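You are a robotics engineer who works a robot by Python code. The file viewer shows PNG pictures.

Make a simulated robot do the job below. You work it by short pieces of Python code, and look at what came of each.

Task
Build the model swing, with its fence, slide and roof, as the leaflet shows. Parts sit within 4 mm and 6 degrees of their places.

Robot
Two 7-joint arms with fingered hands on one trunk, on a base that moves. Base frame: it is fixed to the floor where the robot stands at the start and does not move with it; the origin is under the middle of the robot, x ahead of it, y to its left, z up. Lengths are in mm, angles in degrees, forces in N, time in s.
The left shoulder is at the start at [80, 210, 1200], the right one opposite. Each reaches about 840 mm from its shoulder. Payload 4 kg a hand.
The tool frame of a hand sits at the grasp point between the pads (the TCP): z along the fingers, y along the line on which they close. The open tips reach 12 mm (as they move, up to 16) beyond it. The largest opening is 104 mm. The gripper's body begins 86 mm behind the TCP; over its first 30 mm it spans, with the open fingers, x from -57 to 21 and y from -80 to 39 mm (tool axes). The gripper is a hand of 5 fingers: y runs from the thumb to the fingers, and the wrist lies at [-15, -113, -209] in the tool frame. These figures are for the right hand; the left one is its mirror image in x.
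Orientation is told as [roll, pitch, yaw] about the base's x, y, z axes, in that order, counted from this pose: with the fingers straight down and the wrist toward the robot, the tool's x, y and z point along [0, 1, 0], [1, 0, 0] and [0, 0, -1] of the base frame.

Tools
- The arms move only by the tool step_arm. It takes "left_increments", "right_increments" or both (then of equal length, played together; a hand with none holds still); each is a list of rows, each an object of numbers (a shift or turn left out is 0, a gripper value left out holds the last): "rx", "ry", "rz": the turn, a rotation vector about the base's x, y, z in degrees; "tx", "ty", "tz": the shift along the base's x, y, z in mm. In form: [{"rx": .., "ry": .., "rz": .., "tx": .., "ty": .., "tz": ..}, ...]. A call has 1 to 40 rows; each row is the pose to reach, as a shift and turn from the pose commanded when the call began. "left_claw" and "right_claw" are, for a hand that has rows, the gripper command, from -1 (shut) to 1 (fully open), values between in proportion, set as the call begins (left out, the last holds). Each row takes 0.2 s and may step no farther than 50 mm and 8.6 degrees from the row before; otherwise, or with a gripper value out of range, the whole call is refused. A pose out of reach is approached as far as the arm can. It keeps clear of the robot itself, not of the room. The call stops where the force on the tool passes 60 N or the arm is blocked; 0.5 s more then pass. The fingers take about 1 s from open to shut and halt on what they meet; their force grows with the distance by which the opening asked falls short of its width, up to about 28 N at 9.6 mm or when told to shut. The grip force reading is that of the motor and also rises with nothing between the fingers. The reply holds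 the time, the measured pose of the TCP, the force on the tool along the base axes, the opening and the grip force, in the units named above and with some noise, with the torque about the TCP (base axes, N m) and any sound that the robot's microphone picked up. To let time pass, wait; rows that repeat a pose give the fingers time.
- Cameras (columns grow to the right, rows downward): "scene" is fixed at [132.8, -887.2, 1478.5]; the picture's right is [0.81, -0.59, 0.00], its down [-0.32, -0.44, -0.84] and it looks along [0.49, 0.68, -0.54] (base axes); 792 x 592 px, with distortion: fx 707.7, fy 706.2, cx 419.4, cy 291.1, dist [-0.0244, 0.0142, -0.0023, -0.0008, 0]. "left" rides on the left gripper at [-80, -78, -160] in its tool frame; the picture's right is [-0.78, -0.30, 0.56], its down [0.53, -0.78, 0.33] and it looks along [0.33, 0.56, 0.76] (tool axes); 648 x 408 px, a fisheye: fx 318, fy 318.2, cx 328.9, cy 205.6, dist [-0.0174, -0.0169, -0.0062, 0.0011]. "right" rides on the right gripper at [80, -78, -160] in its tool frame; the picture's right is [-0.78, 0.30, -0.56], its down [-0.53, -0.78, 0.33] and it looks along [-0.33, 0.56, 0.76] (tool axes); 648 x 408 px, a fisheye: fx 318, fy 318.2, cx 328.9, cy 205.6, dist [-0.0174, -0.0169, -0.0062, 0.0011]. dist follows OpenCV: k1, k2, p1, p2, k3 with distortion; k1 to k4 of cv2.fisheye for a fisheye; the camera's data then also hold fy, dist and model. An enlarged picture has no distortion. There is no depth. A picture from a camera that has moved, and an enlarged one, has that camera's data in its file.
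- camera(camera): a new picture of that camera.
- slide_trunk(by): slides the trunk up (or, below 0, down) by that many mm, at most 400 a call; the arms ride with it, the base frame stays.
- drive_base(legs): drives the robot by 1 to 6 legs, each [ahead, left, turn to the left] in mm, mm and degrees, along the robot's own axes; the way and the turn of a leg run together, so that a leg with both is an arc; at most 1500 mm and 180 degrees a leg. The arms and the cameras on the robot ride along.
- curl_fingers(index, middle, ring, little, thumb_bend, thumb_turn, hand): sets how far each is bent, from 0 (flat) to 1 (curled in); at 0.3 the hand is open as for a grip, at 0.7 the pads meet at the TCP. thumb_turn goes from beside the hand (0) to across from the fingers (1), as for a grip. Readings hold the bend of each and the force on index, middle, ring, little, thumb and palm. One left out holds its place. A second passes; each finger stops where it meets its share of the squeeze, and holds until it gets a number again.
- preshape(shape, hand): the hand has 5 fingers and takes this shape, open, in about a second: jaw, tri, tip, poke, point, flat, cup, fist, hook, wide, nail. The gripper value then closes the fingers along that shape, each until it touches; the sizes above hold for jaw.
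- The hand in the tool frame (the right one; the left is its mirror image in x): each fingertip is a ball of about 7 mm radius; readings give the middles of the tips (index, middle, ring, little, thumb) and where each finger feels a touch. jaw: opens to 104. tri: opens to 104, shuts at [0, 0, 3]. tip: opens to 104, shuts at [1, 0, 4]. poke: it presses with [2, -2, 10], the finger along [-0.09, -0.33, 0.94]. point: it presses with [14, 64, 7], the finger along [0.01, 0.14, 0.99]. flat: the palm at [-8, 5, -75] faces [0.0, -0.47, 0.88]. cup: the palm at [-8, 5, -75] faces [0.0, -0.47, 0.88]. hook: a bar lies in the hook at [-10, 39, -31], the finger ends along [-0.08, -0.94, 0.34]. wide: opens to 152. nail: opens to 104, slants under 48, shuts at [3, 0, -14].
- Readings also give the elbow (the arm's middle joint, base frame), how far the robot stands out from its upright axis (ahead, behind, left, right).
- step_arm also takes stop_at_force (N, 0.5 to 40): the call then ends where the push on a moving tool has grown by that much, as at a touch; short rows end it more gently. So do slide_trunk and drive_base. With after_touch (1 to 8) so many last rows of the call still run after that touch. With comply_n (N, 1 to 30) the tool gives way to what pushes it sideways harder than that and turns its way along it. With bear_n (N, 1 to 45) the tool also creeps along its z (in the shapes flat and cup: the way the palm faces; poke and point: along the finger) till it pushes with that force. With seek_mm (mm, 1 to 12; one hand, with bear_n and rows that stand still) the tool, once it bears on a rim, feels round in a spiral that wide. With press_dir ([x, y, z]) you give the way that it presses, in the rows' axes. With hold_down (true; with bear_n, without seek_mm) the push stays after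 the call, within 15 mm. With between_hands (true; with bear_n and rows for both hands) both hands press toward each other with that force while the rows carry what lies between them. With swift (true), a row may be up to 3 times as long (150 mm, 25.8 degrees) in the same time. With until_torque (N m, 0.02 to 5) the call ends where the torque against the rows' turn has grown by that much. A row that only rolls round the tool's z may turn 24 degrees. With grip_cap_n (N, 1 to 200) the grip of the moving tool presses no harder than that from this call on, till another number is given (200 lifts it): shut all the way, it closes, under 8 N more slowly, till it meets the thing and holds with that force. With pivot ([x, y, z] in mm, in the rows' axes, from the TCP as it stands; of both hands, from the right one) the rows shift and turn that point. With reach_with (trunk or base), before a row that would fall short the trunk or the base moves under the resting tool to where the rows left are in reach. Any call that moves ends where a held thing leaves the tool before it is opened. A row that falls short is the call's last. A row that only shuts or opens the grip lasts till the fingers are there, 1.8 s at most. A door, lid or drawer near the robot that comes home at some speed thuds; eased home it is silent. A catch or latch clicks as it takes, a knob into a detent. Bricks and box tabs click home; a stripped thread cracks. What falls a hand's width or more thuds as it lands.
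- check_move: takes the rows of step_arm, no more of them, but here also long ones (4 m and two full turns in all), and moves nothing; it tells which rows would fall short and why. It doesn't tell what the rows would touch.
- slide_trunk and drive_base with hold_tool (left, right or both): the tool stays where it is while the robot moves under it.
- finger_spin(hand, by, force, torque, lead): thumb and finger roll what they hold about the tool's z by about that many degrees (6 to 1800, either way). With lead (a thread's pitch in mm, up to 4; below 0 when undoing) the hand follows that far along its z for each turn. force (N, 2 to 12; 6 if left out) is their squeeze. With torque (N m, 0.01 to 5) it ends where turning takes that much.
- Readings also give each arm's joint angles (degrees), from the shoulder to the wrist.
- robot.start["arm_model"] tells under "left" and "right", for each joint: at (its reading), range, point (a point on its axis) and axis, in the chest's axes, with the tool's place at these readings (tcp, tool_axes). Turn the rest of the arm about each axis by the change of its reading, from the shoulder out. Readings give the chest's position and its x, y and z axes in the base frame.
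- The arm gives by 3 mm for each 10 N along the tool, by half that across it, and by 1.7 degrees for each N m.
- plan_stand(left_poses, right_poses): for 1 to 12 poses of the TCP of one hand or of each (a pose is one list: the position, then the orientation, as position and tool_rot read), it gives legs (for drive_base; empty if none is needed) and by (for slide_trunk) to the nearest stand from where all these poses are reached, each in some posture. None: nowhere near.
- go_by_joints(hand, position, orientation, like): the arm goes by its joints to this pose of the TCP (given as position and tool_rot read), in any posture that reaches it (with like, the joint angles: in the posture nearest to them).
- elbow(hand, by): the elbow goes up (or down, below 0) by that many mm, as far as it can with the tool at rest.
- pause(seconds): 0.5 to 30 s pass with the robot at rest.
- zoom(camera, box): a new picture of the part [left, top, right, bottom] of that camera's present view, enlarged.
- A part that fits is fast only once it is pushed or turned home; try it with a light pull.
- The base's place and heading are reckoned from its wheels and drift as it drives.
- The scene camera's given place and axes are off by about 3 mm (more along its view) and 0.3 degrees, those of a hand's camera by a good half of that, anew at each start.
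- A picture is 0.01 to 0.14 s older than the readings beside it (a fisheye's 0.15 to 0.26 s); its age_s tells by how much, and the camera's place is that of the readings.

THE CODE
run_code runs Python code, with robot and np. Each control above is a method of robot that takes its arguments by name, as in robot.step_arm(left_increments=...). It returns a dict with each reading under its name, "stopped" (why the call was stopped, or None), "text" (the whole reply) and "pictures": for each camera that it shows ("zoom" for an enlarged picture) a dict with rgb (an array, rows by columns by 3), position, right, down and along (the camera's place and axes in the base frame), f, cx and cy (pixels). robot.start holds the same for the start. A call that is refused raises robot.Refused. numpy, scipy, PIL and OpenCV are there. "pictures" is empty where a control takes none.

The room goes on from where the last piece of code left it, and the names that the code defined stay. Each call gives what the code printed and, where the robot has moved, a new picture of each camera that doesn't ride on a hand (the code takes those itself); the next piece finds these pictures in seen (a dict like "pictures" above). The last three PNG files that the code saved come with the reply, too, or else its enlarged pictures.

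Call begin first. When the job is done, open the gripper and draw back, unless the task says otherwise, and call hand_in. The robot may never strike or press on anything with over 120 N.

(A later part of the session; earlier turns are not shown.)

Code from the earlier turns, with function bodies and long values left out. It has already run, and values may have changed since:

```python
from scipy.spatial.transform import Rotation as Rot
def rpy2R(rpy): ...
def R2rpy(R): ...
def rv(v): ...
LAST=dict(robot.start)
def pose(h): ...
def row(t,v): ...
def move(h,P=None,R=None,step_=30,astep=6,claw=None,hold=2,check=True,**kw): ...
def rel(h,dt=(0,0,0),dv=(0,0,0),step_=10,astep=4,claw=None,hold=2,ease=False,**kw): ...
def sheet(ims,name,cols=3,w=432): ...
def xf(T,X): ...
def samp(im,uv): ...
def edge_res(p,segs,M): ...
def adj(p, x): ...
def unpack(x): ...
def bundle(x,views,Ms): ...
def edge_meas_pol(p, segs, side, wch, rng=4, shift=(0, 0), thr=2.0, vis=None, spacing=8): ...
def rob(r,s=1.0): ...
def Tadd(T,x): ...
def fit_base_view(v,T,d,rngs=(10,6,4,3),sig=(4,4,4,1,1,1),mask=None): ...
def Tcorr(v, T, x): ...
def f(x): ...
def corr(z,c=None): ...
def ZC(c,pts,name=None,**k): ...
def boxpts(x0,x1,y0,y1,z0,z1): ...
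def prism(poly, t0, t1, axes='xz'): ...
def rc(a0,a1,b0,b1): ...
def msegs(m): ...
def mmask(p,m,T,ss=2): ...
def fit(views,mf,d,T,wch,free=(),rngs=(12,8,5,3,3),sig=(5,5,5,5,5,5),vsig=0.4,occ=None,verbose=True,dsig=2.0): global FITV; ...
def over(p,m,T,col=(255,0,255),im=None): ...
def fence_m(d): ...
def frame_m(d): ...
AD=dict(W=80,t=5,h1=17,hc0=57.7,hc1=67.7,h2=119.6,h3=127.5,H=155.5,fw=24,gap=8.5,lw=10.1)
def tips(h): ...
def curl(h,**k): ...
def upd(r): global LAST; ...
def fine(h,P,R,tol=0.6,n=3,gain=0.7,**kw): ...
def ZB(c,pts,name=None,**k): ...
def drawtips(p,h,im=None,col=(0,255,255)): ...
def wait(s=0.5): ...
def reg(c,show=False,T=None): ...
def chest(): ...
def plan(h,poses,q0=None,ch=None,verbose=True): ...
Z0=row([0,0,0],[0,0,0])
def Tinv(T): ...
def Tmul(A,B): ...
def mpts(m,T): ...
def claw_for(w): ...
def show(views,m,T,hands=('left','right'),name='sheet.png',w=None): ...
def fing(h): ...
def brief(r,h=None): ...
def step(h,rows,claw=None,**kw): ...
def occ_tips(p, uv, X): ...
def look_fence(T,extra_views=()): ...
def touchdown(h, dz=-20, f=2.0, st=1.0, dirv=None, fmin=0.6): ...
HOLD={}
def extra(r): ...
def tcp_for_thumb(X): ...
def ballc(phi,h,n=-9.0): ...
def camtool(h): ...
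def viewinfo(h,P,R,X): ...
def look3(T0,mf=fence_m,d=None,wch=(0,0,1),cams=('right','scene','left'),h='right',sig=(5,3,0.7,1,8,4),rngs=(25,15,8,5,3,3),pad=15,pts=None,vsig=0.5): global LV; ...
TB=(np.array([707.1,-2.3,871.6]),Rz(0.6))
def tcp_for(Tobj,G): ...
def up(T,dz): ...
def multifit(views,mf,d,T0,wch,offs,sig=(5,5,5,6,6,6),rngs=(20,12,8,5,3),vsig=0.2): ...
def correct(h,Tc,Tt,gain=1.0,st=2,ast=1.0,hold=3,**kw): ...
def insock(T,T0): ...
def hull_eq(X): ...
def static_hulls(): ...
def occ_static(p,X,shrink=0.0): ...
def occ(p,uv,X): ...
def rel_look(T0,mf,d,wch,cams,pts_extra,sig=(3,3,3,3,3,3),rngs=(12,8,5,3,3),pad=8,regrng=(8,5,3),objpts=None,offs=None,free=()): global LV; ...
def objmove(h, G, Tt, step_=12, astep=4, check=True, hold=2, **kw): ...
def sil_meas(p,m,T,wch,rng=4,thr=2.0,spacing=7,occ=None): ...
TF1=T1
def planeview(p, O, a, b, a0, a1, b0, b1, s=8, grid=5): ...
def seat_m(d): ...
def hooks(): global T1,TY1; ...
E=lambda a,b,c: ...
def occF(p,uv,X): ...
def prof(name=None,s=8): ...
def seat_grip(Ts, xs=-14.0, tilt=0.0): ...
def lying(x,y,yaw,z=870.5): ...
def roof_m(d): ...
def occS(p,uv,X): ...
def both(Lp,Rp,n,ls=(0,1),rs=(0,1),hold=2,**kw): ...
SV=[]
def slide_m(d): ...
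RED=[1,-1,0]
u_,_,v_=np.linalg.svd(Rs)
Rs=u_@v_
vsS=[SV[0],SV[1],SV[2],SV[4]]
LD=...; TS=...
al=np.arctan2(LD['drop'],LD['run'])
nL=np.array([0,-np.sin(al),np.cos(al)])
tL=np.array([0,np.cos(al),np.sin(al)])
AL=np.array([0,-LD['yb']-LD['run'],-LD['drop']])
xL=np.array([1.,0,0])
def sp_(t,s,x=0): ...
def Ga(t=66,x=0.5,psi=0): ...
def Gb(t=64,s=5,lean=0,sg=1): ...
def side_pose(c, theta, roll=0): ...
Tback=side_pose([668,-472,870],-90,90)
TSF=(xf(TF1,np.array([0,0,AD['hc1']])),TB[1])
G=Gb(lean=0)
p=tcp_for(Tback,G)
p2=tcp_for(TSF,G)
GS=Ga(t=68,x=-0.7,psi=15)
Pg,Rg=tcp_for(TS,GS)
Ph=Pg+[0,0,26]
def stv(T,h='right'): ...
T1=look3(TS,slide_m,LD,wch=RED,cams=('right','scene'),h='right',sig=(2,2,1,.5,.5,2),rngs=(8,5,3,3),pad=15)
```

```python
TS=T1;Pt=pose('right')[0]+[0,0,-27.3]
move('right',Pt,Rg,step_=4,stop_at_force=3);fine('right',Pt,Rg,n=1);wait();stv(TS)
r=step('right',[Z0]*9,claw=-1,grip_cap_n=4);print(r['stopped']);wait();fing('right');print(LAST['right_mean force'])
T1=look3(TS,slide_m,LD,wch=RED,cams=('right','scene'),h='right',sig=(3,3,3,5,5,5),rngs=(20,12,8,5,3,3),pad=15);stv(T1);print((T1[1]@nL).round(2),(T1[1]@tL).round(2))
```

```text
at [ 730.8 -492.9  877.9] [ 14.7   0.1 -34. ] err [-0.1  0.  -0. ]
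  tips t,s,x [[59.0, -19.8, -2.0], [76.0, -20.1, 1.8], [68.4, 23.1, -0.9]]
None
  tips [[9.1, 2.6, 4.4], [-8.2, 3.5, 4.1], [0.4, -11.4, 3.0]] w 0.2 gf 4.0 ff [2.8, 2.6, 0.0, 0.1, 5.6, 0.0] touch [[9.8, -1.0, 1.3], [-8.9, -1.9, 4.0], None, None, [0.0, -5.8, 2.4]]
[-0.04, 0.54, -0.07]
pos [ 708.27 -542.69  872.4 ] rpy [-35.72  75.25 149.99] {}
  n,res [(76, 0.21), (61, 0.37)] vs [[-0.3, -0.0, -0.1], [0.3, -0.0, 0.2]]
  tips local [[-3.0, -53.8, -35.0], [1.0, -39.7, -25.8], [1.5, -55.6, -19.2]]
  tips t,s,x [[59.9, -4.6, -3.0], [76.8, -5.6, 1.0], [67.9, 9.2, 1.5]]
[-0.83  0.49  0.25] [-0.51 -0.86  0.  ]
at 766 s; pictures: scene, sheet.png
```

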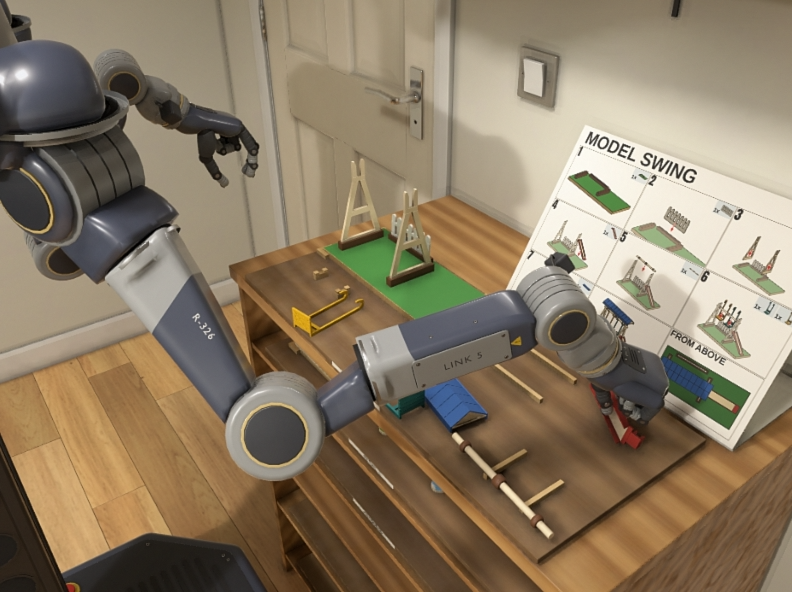

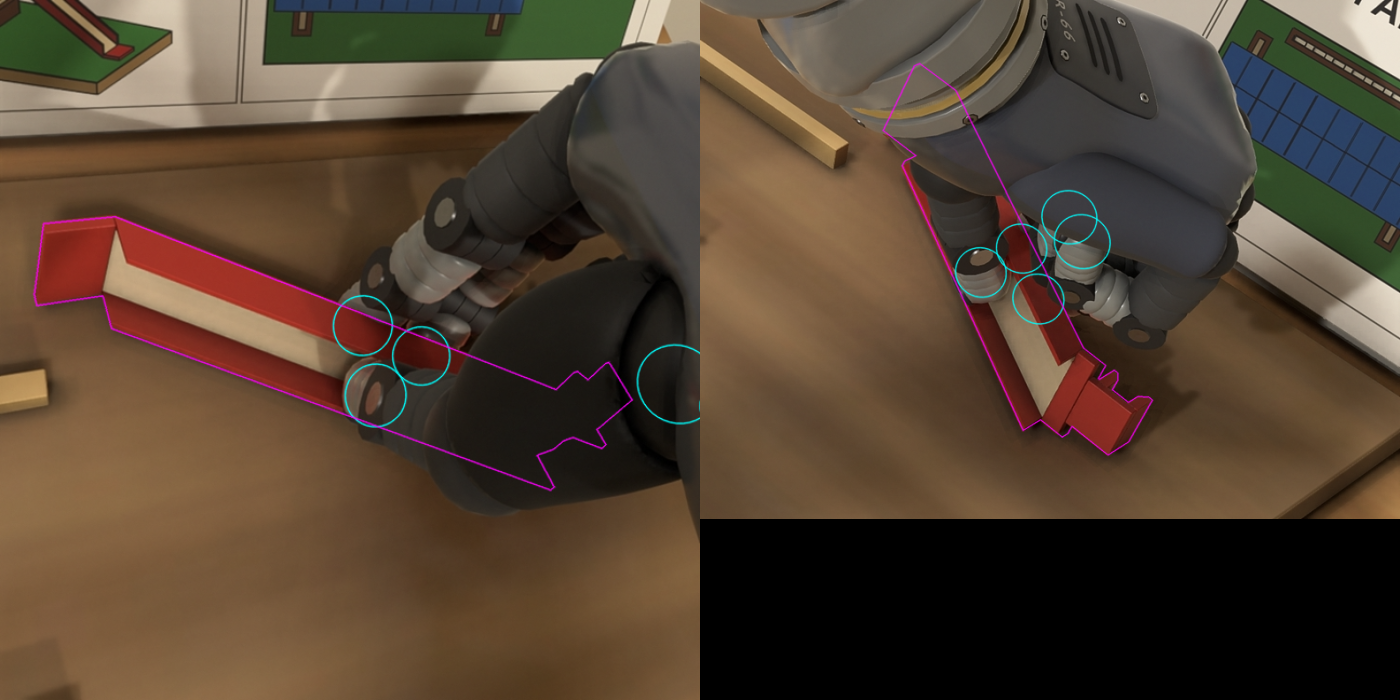

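```python
HOLD['right']=True;GS=Tmul(Tinv(pose('right')),T1)
rel('right',(0,0,20),step_=5);fing('right')
Tt=side_pose([676,-468,893],-90,30)
objmove('right',GS,Tt,step_=16,astep=6);wait();fing('right')
T1=look3(Tmul(pose('right'),GS),slide_m,LD,wch=RED,cams=('right','scene'),h='right',sig=(3,3,3,5,5,5),rngs=(25,15,8,5,3,3),pad=15);stv(T1);print((T1[1]@nL).round(2),(T1[1]@tL).round(2),R2rpy(pose('right')[1]))
```

```text
tips [[9.1, 2.6, 4.4], [-8.2, 3.5, 4.1], [0.4, -11.4, 3.0]] w 0.2 gf 3.9 ff [2.8, 2.5, 0.0, 0.0, 5.5, 0.1] touch [[10.0, -0.5, 0.7], [-9.3, -2.6, 3.2], None, None, [0.7, -6.3, 2.3]]
  tips [[9.1, 2.6, 4.4], [-8.2, 3.5, 4.1], [0.4, -11.4, 3.0]] w 0.2 gf 3.9 ff [2.9, 2.5, 0.0, 0.1, 5.5, 0.0] touch [[9.5, -1.1, 1.3], [-8.6, -1.7, 3.1], None, None, [0.2, -5.5, 1.9]]
pos [ 617.94 -476.66  890.62] rpy [-36.03  60.3   90.59] {}
  n,res [(75, 0.16), (55, 0.28)] vs [[-0.2, 0.1, -0.1], [0.2, -0.1, 0.1]]
  tips local [[-2.7, -53.9, -34.6], [1.3, -39.8, -25.3], [1.6, -55.8, -18.7]]
  tips t,s,x [[60.1, -4.2, -2.7], [76.9, -5.1, 1.3], [68.0, 9.7, 1.6]]
[-0.    0.87  0.5 ] [-1. -0.  0.] [ 13.6  15.5 -93.4]
at 771 s; pictures: scene, sheet.png
```

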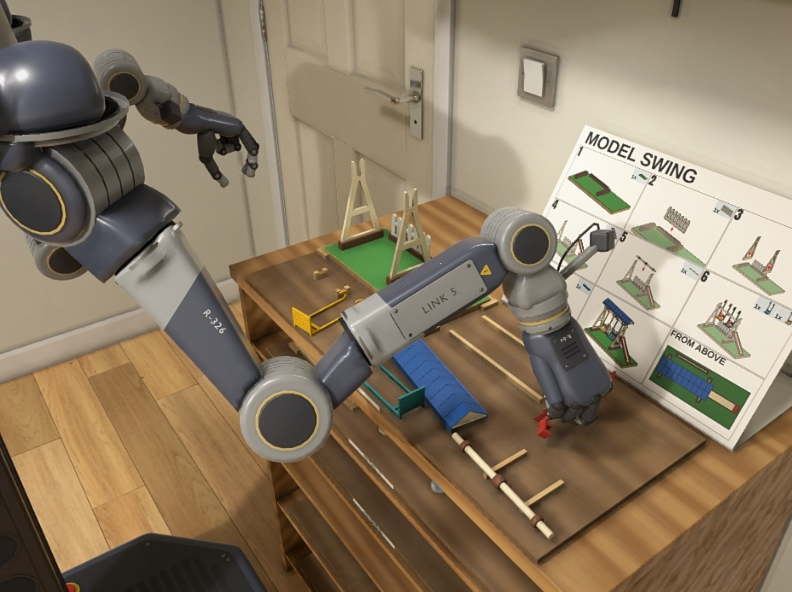

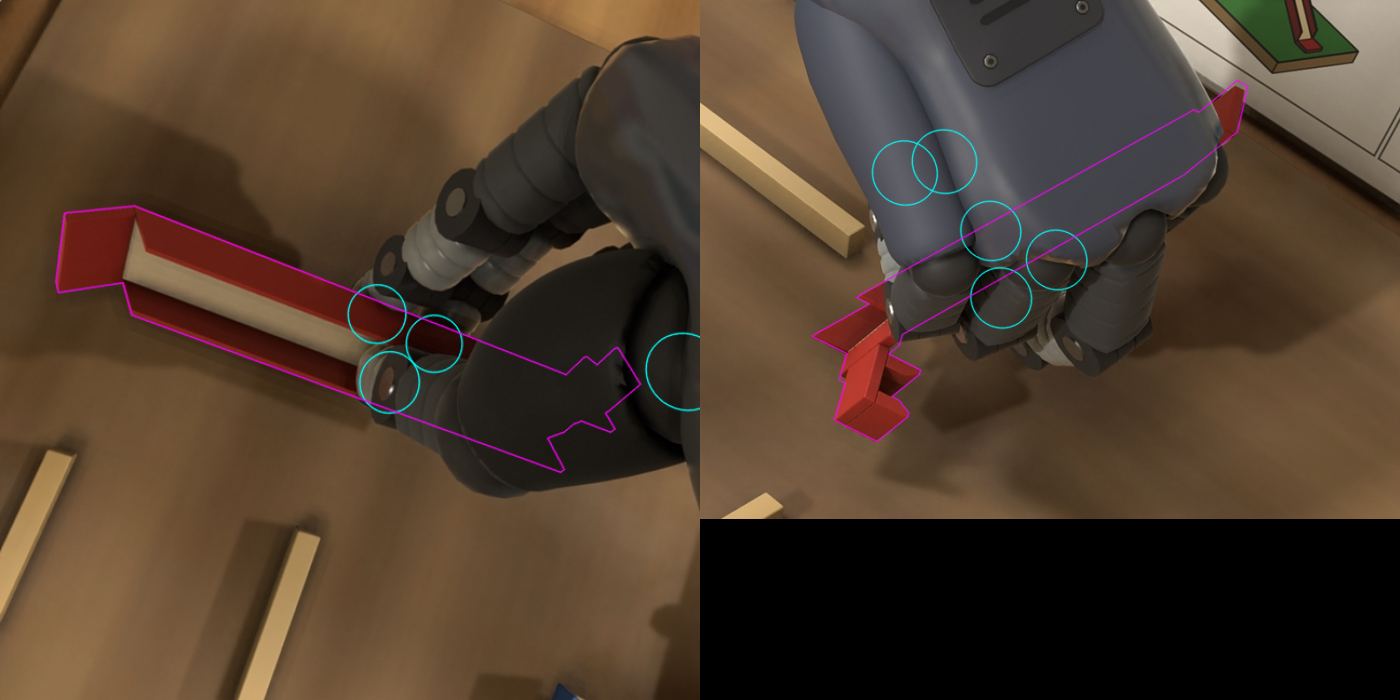

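```python
GS=Tmul(Tinv(pose('right')),T1)
piv=np.array([sp_(0,0,12.8),[7.9,6.35,-8]])
def hand_low(P,R,op=0):
    B=np.array([[9,3+op,4.3,8.5],[-8.2,3.5+op,4.1,8.5],[9,14+op,-8,7.5],[-8.2,14+op,-8,7.5],[9,27+op*.7,-31,8],[-8.2,27+op*.7,-31,8],[-25,33,-30,8],[-42,30,-42,8],[-25,4,-31,8],[-42,30,-80,12],[10,28,-80,12]])
    return (xf((P,R),B[:,:3])[:,2]-B[:,3]-861).round(1)
def rolled(phi,c=(676,-462),dz=0):
    T=side_pose([c[0],c[1],880],-90,phi);p=xf(T,piv);a=np.degrees(np.arctan2(p[0,2]-p[1,2],p[0,0]-p[1,0]))
    Rr=rv(np.array([0,a,0.]));o=np.array([c[0],c[1],880.]);T=(o+Rr@(T[0]-o),Rr@T[1]);p=xf(T,piv)
    return (T[0]+[0,0,861+dz-p[:,2].min()],T[1]),p[:,2]
for phi in(55,60,65,70):
    T,p=rolled(phi);P,R=tcp_for(T,GS);print(phi,p.round(1),P,hand_low(P,R),hand_low(P,R,8))
T,_=rolled(63,dz=7);plan('right',[tcp_for(T,GS),(tcp_for(T,GS)[0]+[0,-30,14],tcp_for(T,GS)[1])])
```

```text
55 [866.2 866.2] [ 672.36 -465.5   876.9 ] [ 2.7  1.5  6.   5.  14.7 13.7  8.1 18.2 27.5 43.2 47.5] [-2.4 -3.6  0.9 -0.1 11.1 10.1  8.1 18.2 27.5 43.2 47.5]
60 [866.5 866.5] [ 672.35 -465.63  876.33] [ 1.9  1.2  3.9  3.4 10.5 10.   4.6 14.7 25.7 37.6 40.5] [-3.7 -4.4 -1.8 -2.3  6.6  6.1  4.6 14.7 25.7 37.6 40.5]
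65 [866.9 866.9] [ 672.32 -465.74  875.63] [ 1.1  0.8  1.7  1.7  6.2  6.2  0.9 11.  23.7 31.6 33.2] [-5.  -5.3 -4.4 -4.4  1.9  1.9  0.9 11.  23.7 31.6 33.2]
70 [867.4 867.4] [ 672.29 -465.82  874.83] [ 0.1  0.3 -0.6 -0.1  1.8  2.2 -2.8  7.1 21.4 25.3 25.5] [-6.4 -6.2 -7.1 -6.6 -2.8 -2.3 -2.8  7.1 21.4 25.3 25.5]
right [ 672. -466.  883.] err 0.0 path 0.0 q [  46.   56.  -20.   45.   28. -102.   73.] margin 13.0 elbow [ 386. -388. 1038.] wrist [ 637. -538. 1108.]
right [ 672. -496.  897.] err 0.0 path 0.0 q [  47.   62.  -20.   38.   28. -101.   70.] margin 14.0 elbow [ 393. -403. 1061.] wrist [ 637. -568. 1122.]
at 771 s; pictures: none, as the robot has not moved
```

```python
T,_=rolled(63,dz=14);objmove('right',GS,T,step_=10,astep=5);fing('right')
T,_=rolled(63,dz=4.5);objmove('right',GS,T,step_=2.5,stop_at_force=3);wait();fing('right');print(LAST['right_mean force'])
T1=look3(Tmul(pose('right'),GS),slide_m,LD,wch=RED,cams=('right','scene'),h='right',sig=(3,3,3,5,5,5),rngs=(15,8,5,3,3),pad=25);stv(T1);print((T1[1]@nL).round(2),xf(T1,piv)[:,2]-861,hand_low(*pose('right')))
```

```text
tips [[9.1, 2.6, 4.4], [-8.2, 3.5, 4.1], [0.4, -11.4, 3.0]] w 0.2 gf 4.3 ff [2.8, 2.4, 0.1, 0.0, 5.4, 0.1] touch [[9.8, -1.0, 1.2], [-9.3, -1.8, 2.6], None, None, [-0.2, -5.6, 1.2]]
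  tips [[9.1, 2.6, 4.4], [-8.2, 3.5, 4.1], [0.4, -11.4, 3.0]] w 0.2 gf 3.8 ff [2.8, 2.5, 0.0, 0.0, 5.4, 0.1] touch [[10.3, -1.7, 0.9], [-8.8, -1.8, 3.0], None, None, [-0.1, -6.4, 1.8]]
[-0.07, 0.2, 0.23]
pos [ 615.75 -465.61  880.58] rpy [-29.31  26.86  92.36] {}
  n,res [(70, 0.4), (60, 0.26)] vs [[-0.0, 0.3, 0.1], [0.1, -0.3, -0.2]]
  tips local [[0.2, -54.7, -36.9], [4.0, -40.6, -27.5], [4.4, -56.6, -21.0]]
  tips t,s,x [[58.1, -5.6, 0.2], [75.0, -6.4, 4.0], [66.0, 8.3, 4.4]]
[0.1  0.45 0.89] [7.53 7.01] [ 5.9  5.6  7.1  7.  12.4 12.3  7.1 17.3 29.3 38.9 40.7]
at 776 s; pictures: scene, sheet.png
```

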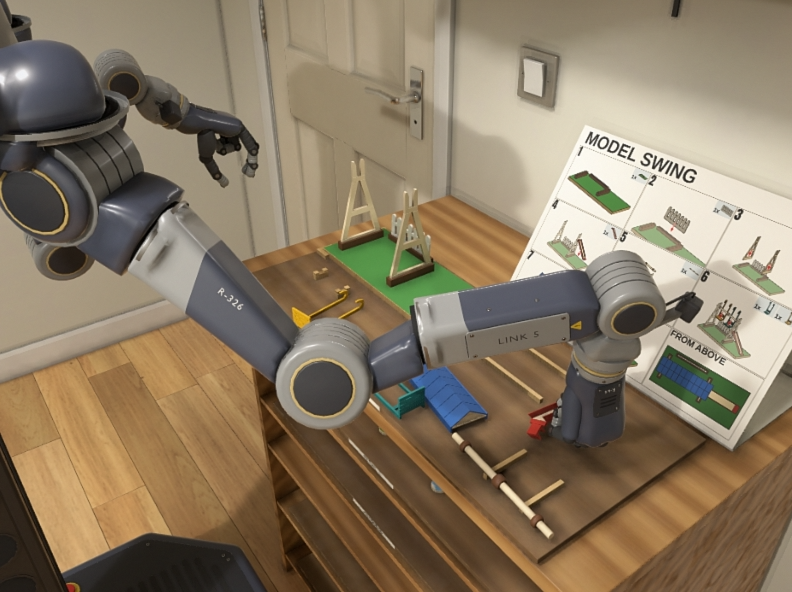

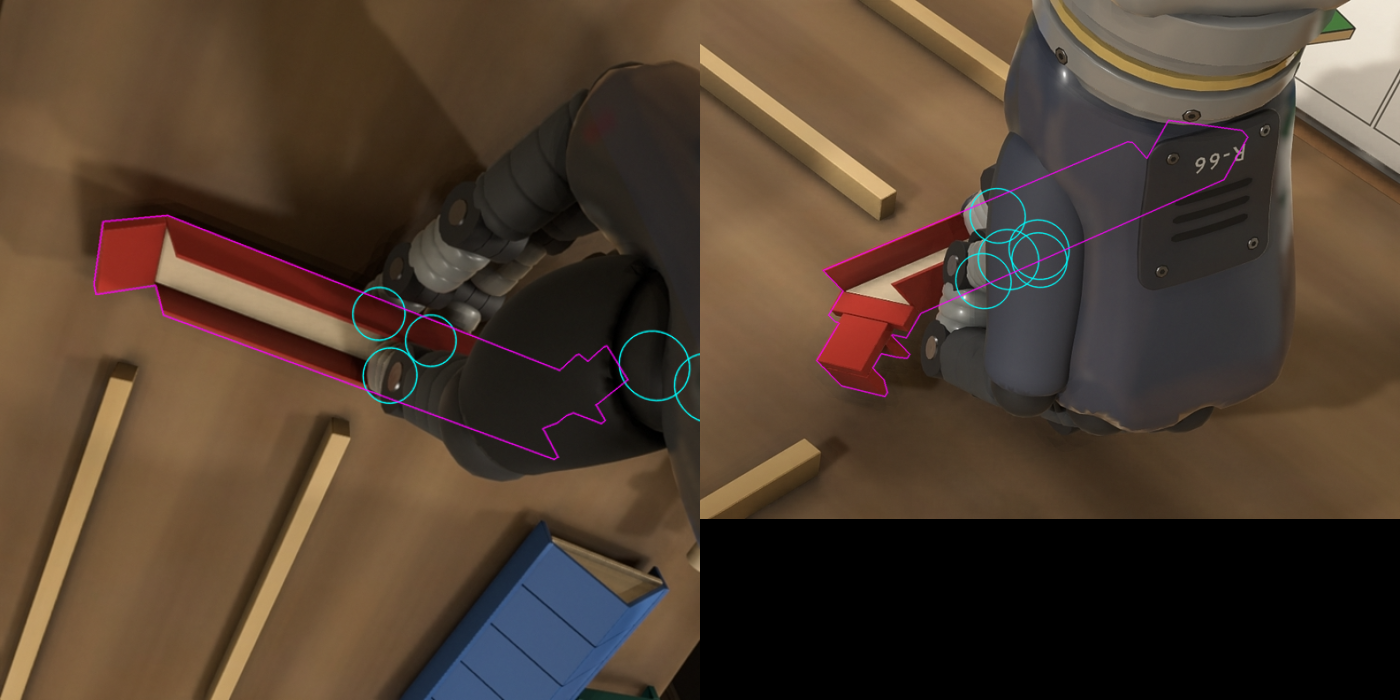

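```python
P,R=pose('right');d_=-R[:,1]*9
r=step('right',[row(d_*k,(0,0,0)) for k in(0.6,1,1,1,1)],claw=claw_for(22));HOLD['right']=False;wait();fing('right');print(LAST['right_mean force'])
T1=look3((T1[0]+[0,0,-6],T1[1]),slide_m,LD,wch=RED,cams=('right','scene'),h='right',sig=(4,4,4,10,5,5),rngs=(25,15,8,5,3,3),pad=25);stv(T1);print((T1[1]@nL).round(2),xf(T1,piv)[:,2]-861)
```

```text
tips [[8.7, 17.6, 3.7], [-8.9, 16.4, 3.3], [0.5, -19.3, 3.0]] w 20.7 gf 0.0 ff [0.0, 2.4, 0.0, 0.0, 0.0, 0.1] touch [None, [-8.8, 37.0, 0.0], None, None, None]
[0.52, 0.71, 2.43]
pos [ 615.36 -465.06  874.87] rpy [-34.03  27.39  94.73] {}
  n,res [(8, 0.61), (19, 0.84)] vs [[-0.0, 0.0, 0.0], [0.0, -0.0, -0.0]]
  tips local [[-7.1, -49.2, -41.5], [-2.2, -37.6, -29.2], [3.0, -69.4, -11.2]]
  tips t,s,x [[59.7, -12.6, -7.1], [76.4, -9.5, -2.2], [61.5, 23.8, 3.0]]
[0.   0.46 0.89] [10.84  1.19]
at 778 s; pictures: scene, sheet.png
```

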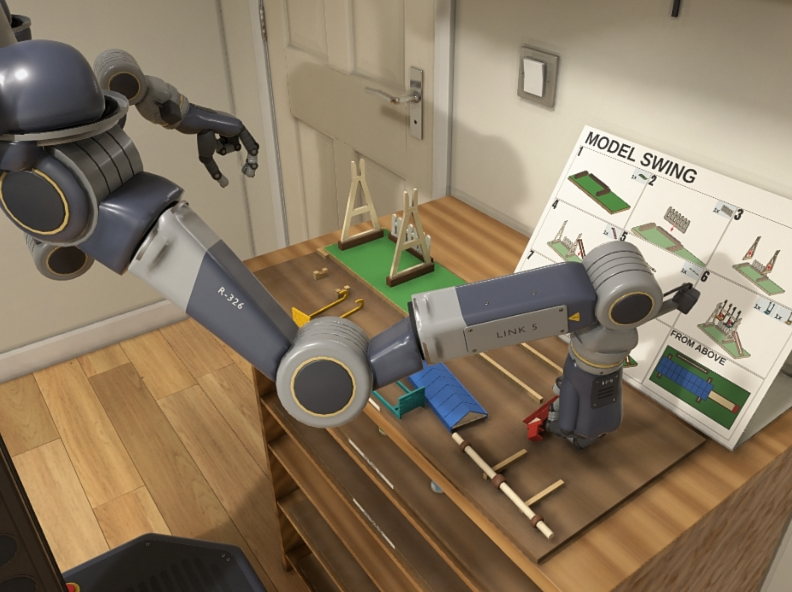

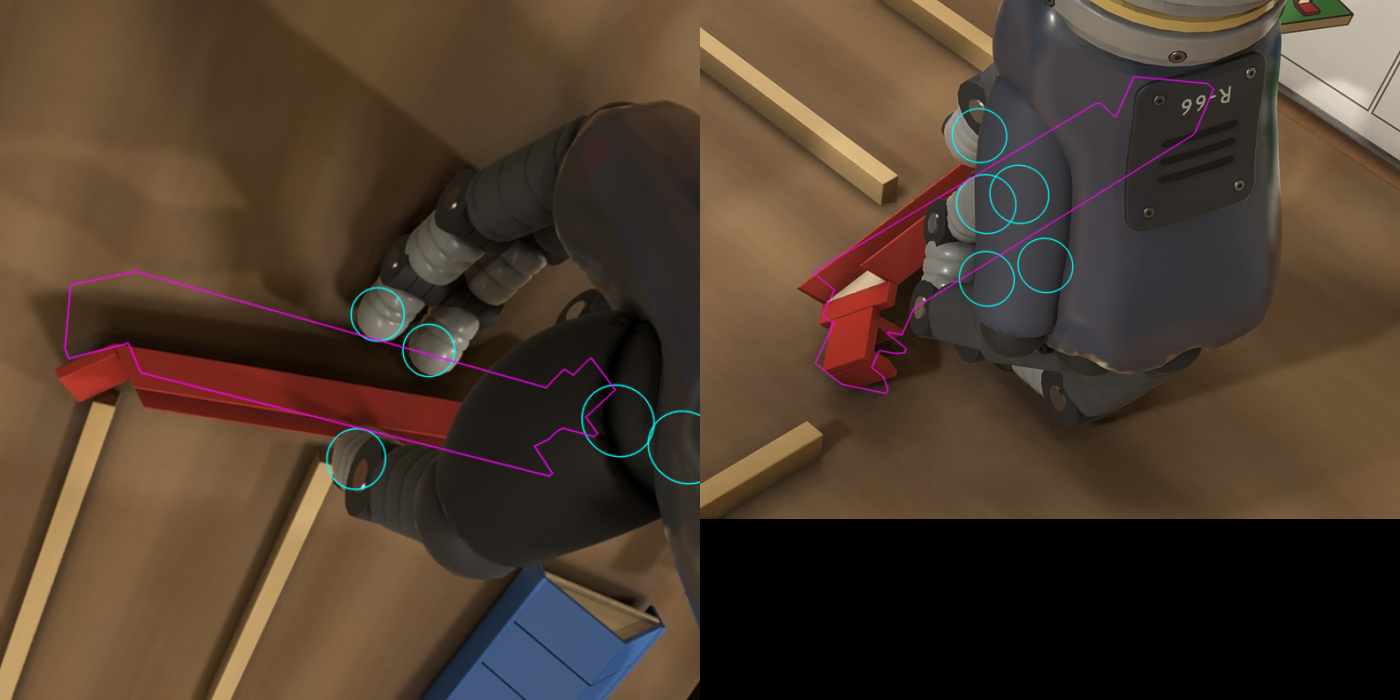

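```python
vs=[ZC('right',np.array([[x,y,z] for x in(600,765) for y in(-490,-420) for z in(860,890)],float),pad=3),ZC('scene',np.array([[x,y,z] for x in(600,700) for y in(-490,-420) for z in(860,890)],float),pad=3)]
res=[]
for phi in(0,15,30,45,60):
  for yaw in(6,12):
    for dy in(6,14):
        T,_=rolled(phi,c=(676,-462+dy));o=np.array([676,-462+dy,870.]);Rr=E(0,0,yaw);T=(o+Rr@(T[0]-o),Rr@T[1])
        try: T,_=fit(vs,slide_m,LD,T,RED,rngs=(25,12,5,3),sig=(6,6,4,15,6,6),vsig=0.3,occ=occ,verbose=False)
        except Exception as e: continue
        m=slide_m(LD);sg=xf(T,msegs(m));sc=sum(np.exp(-0.5*edge_res(v,sg,sil_meas(v,m,T,RED,3,occ=occ))**2).sum() for v in FITV)
        res.append((sc,T))
res.sort(key=lambda a:-a[0]);print([round(a[0]) for a in res]);T1=res[0][1]
print(T1[0],(T1[1]@nL).round(2),(T1[1]@tL).round(2),xf(T1,piv)[:,2]-861);stv(T1)
sheet([over(v,slide_m(LD),T1) for v in vs]+[v['rgb'] for v in vs],'sheet.png',2,800)
```

```text
[152, 152, 121, 120, 120, 120, 120, 96, 74, 72, 68, 60, 50, 34, 23, 20, 17, 17, 16, 16]
[ 617.19 -467.12  872.92] [-0.13  0.86  0.49] [-0.98 -0.19  0.09] [-6.15  0.1 ]
  tips t,s,x [[63.0, -18.6, -11.1], [78.8, -11.9, -6.9], [62.8, 17.4, -22.7]]
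at 778 s; pictures: sheet.png
```

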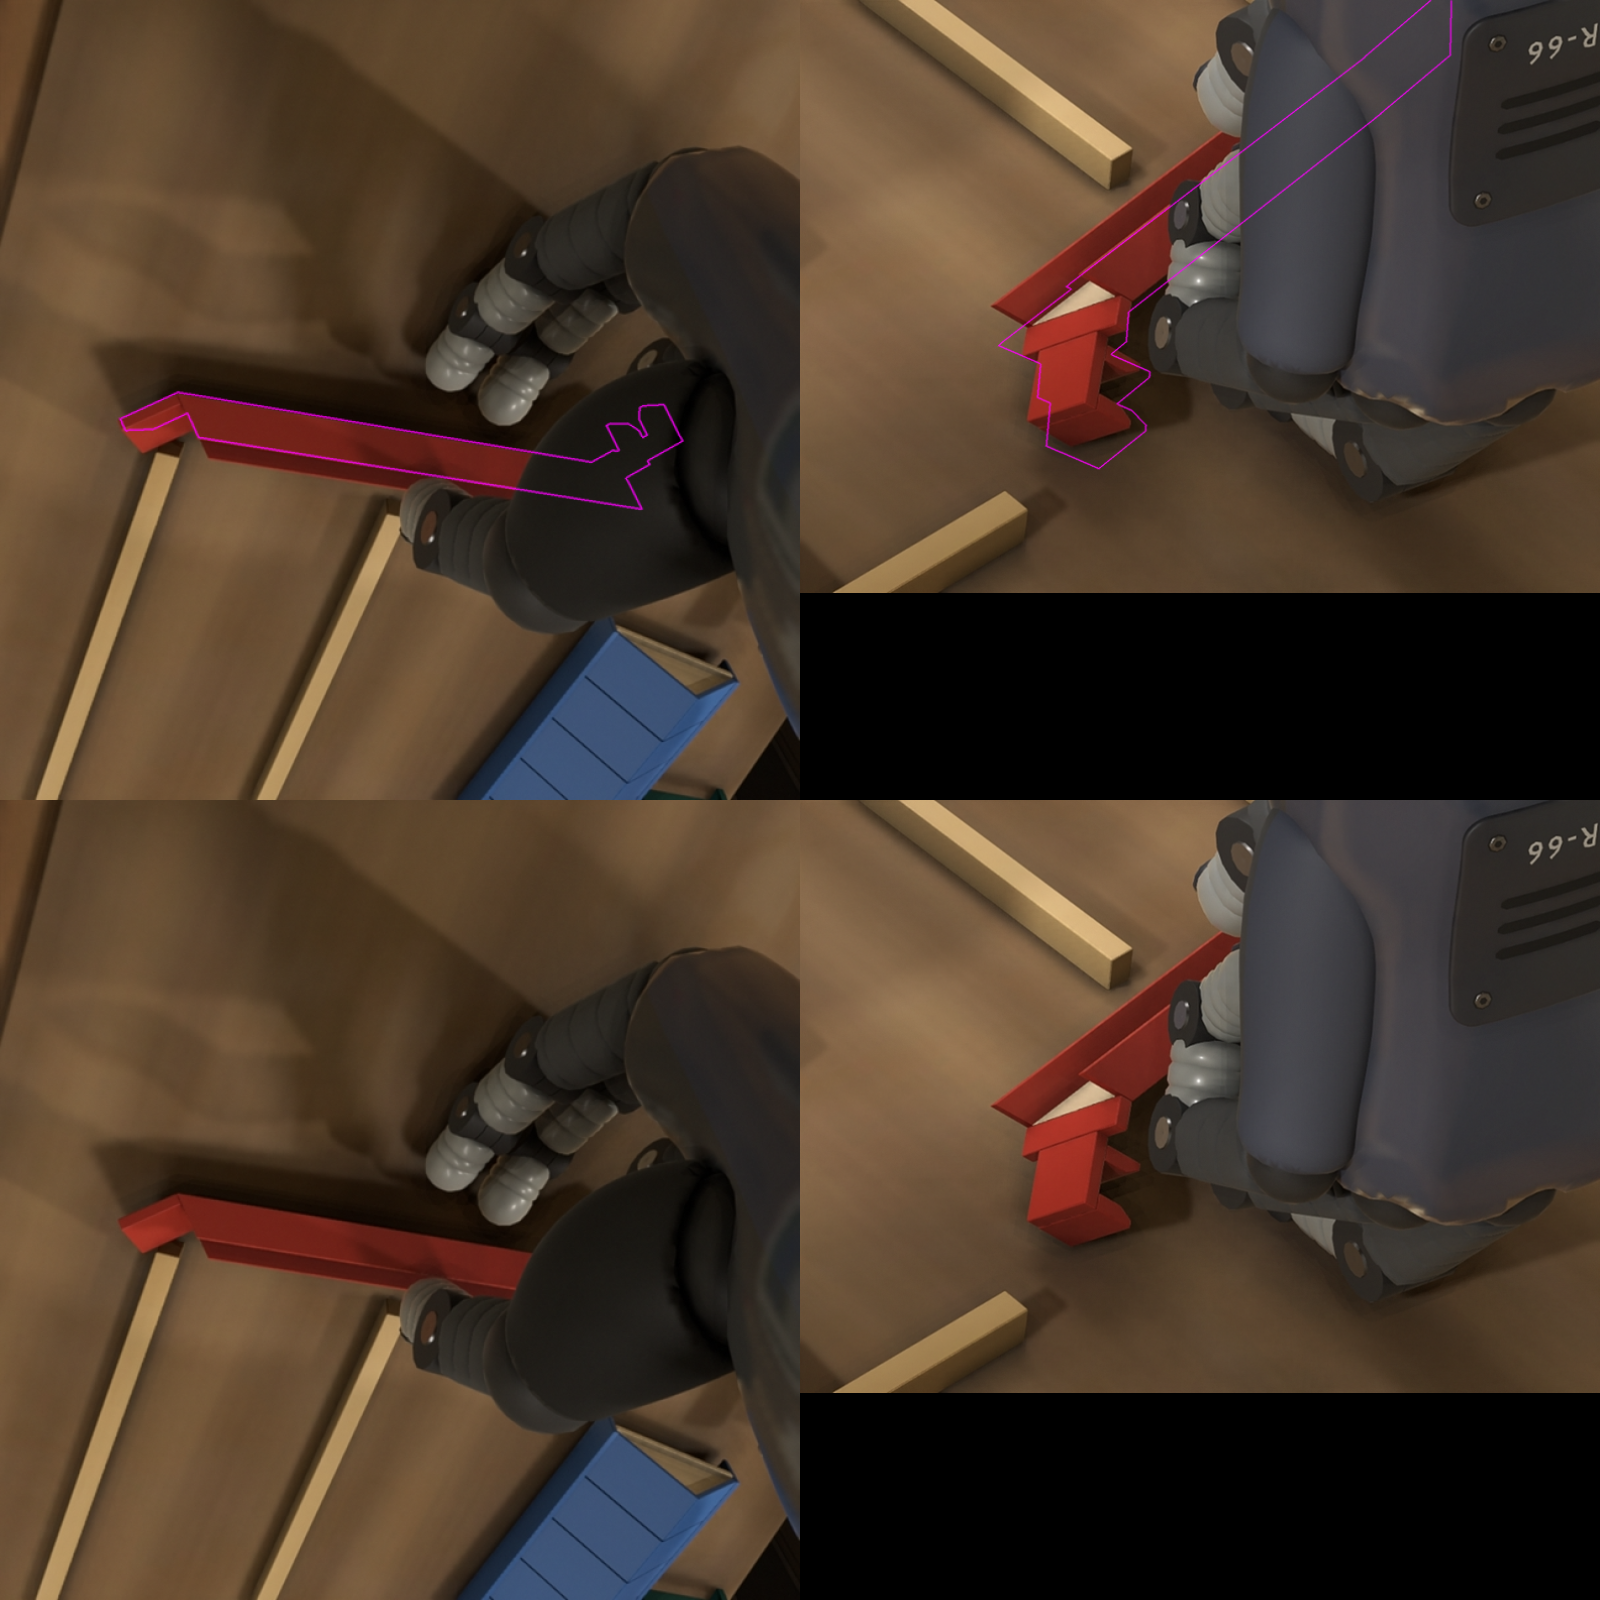

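```python
res=[]
for yaw in(4,8,12):
    for dy in(6,12,18):
        T,_=rolled(90,c=(676,-462+dy));o=np.array([676,-462+dy,870.]);Rr=E(0,0,yaw);T=(o+Rr@(T[0]-o),Rr@T[1])
        try: T,_=fit(vs,slide_m,LD,T,RED,rngs=(25,12,5,3),sig=(6,6,1,3,1,6),vsig=0.3,occ=occ,verbose=False)
        except Exception as e: continue
        m=slide_m(LD);sg=xf(T,msegs(m));sc=sum(np.exp(-0.5*edge_res(v,sg,sil_meas(v,m,T,RED,3,occ=occ))**2).sum() for v in FITV)
        res.append((sc,T))
res.sort(key=lambda a:-a[0]);print([round(a[0]) for a in res]);T1=res[0][1]
print(T1[0],(T1[1]@nL).round(2),(T1[1]@tL).round(2),xf(T1,piv)[:,2]-861);stv(T1)
sheet([over(v,slide_m(LD),T1) for v in vs],'v0.png',2,700)
if res[0][0]>170:
    TS=T1;rel('right',(0,-14,14),step_=4);rel('right',(-10,-10,50),step_=15);wait()
    TS=look3(TS,slide_m,LD,wch=RED,cams=('right','scene'),h='right',sig=(3,3,2,3,2,3),rngs=(15,8,5,3,3),pad=15)
    print(TS[0],(TS[1]@nL).round(2),(TS[1]@tL).round(2),xf(TS,piv)[:,2]-861,xf(TS,sp_(64,5)))
```

```text
[32, 23, 22, 22, 21, 20, 20, 18, 9]
[ 617.71 -461.68  871.15] [0.15 0.02 0.99] [-0.96 -0.23  0.15] [0.44 0.21]
  tips t,s,x [[65.8, 1.4, -21.4], [81.3, 0.1, -13.0], [66.4, 29.0, 4.4]]
at 778 s; pictures: v0.png
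```

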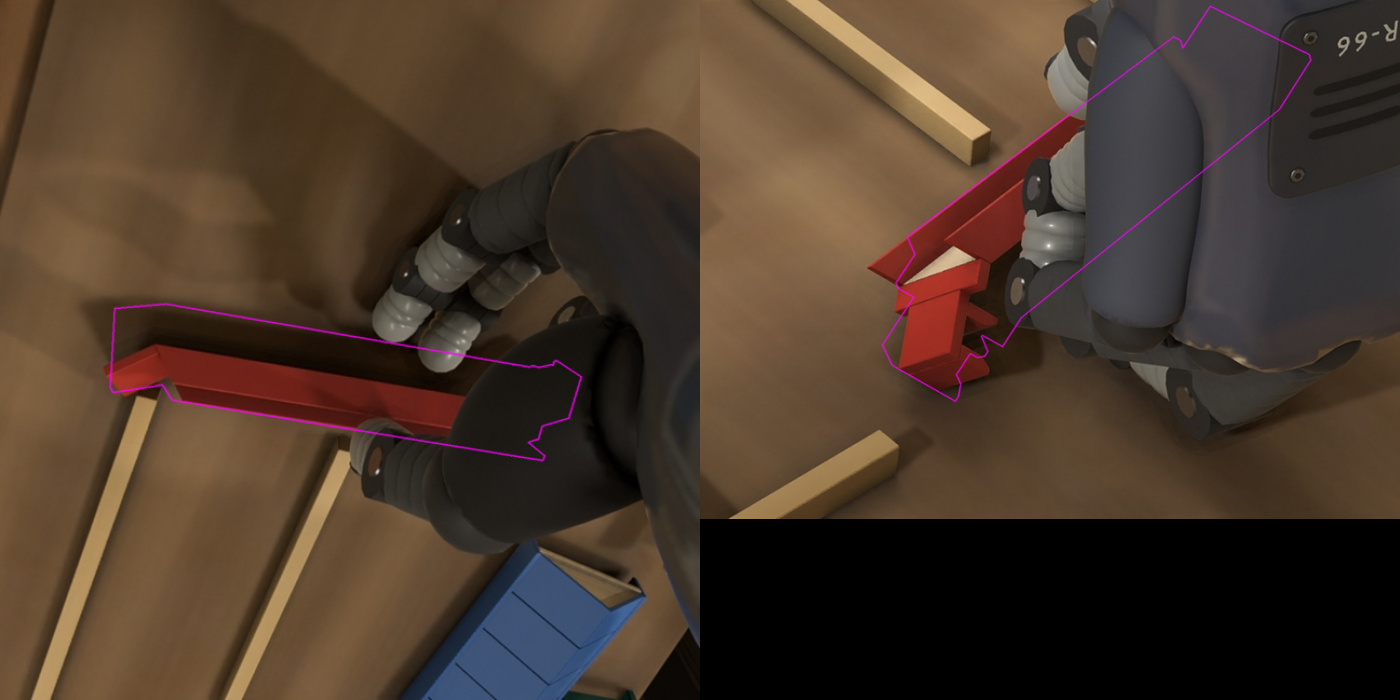

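```python
def redmask(v):
    f=v['rgb'].astype(float);return (f[...,0]>1.95*f[...,1])&(f[...,0]>60)
RM=[redmask(v) for v in vs]
def mk(x):
    phi,yaw,cx,cy,pit,dz=x;T,_=rolled(phi,c=(cx,cy),dz=dz);o=np.array([cx,cy,870.]);Rr=E(0,pit,yaw);return (o+Rr@(T[0]-o),Rr@T[1])
m=slide_m(LD)
BG=[]
for v,k in zip(vs,RM):
    f=v['rgb'].astype(float);BG.append((f[...,0]>1.25*f[...,1])&(f[...,0]<1.7*f[...,1])&(f[...,1]>1.25*f[...,2]))
def cost(x):
    T=mk(x);c=0
    for v,k,b in zip(vs,RM,BG):
        K=mmask(v,m,T,1)>0;c+=(k&~K).sum()+(b&K).sum()
    return c+30*(x[4]**2+x[5]**2)
from scipy.optimize import minimize
best=[]
for phi in(30,40,50,65):
    x0=np.array([phi,12,676,-452,0,0.]);r_=minimize(cost,x0,method='Nelder-Mead',options=dict(initial_simplex=np.r_[[x0],x0+np.diag([8,3,4,4,1,1])],maxfev=400));best.append((r_.fun,r_.x));print(round(r_.fun),r_.x.round(1))
x=min(best,key=lambda a:a[0])[1];T1=mk(x);stv(T1)
sheet([over(v,m,T1) for v in vs],'v0.png',2,800);print(vs[0]['position'],tips('right')[[0,1,4]])
```

```text
1062 [  43.2   10.5  673.2 -447.    -0.1    0.9]
1088 [  43.3   10.6  673.4 -446.8    0.     0.5]
839 [  43.1   10.8  672.7 -447.2    0.4    1.1]
798 [  43.4   11.2  672.  -447.4    1.     1.2]
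  tips t,s,x [[62.2, -19.4, -12.9], [77.9, -13.9, -7.2], [62.1, 18.3, -15.5]]
[ 731.26 -542.27 1050.77] [[ 679.99 -469.23  872.04]
 [ 663.   -464.57  873.1 ]
 [ 677.61 -443.62  899.76]]
at 778 s; pictures: v0.png
```

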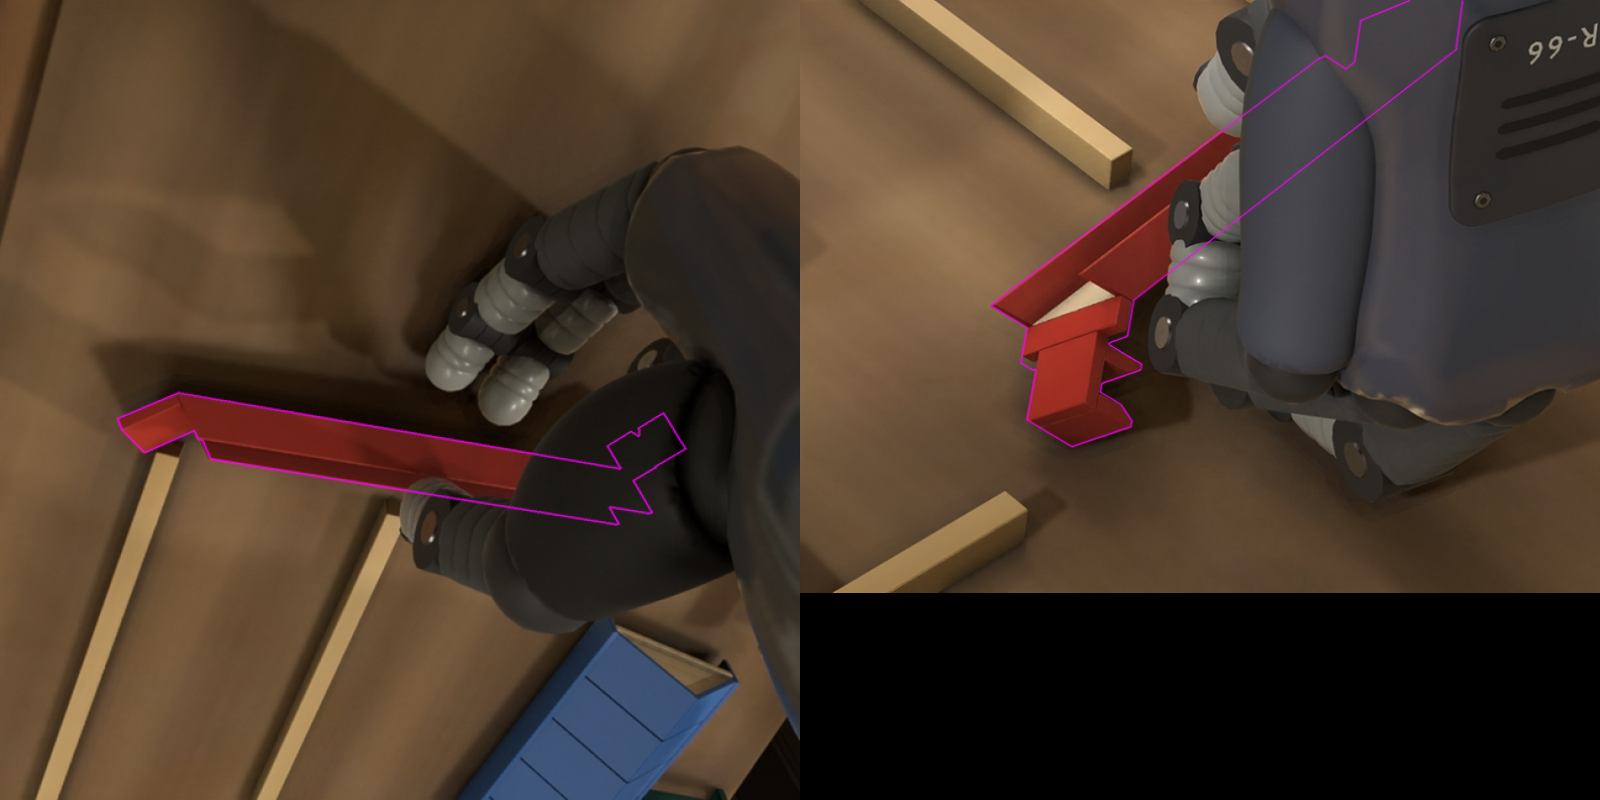

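```python
P,R=pose('right');th=tips('right')[4]
rows=[]
for a in np.linspace(0,1,8)[1:]:
    dv=np.array([-25.*a,0,0]);rows.append(row(th+rv(dv)@(P-th)-P+[0,0,1*a],dv))
rows+=[rows[-1]]*2
r=step('right',rows);fing('right');print(tips('right')[[0,1,4]])
rows=[row(d_,(0,0,0)) for d_ in((0,1,-2),(0,1,-4),(0,0,-6),(0,-2,-7),(0.5,-4,-7),(1,-7,-7.5),(1.5,-10,-8),(2,-13,-8),(2,-13,-8))]
r=step('right',rows,stop_at_force=3);wait();fing('right');print(tips('right')[[0,1,4]])
vs=[ZC('right',np.array([[x,y,z] for x in(600,765) for y in(-490,-420) for z in(860,890)],float),pad=3),ZC('scene',np.array([[x,y,z] for x in(600,700) for y in(-490,-420) for z in(860,890)],float),pad=3)]
sheet([v['rgb'] for v in vs],'v0.png',2,800)
```

```text
tips [[8.7, 17.6, 3.7], [-9.6, 17.9, 4.3], [0.5, -19.3, 3.0]] w 20.6 gf 0.0 ff [0.0, 0.1, 0.0, 0.1, 0.0, 0.1] touch None
[[ 679.64 -478.94  886.04]
 [ 661.9  -475.24  883.42]
 [ 676.95 -444.11  900.52]]
  tips [[8.7, 17.6, 3.7], [-9.6, 17.9, 4.3], [0.5, -19.3, 3.0]] w 20.6 gf 0.1 ff [0.1, 0.0, 0.1, 0.1, 0.1, 0.0] touch None
[[ 682.62 -491.23  878.92]
 [ 664.88 -487.5   876.29]
 [ 679.98 -456.43  893.45]]
at 783 s; pictures: scene, v0.png
```

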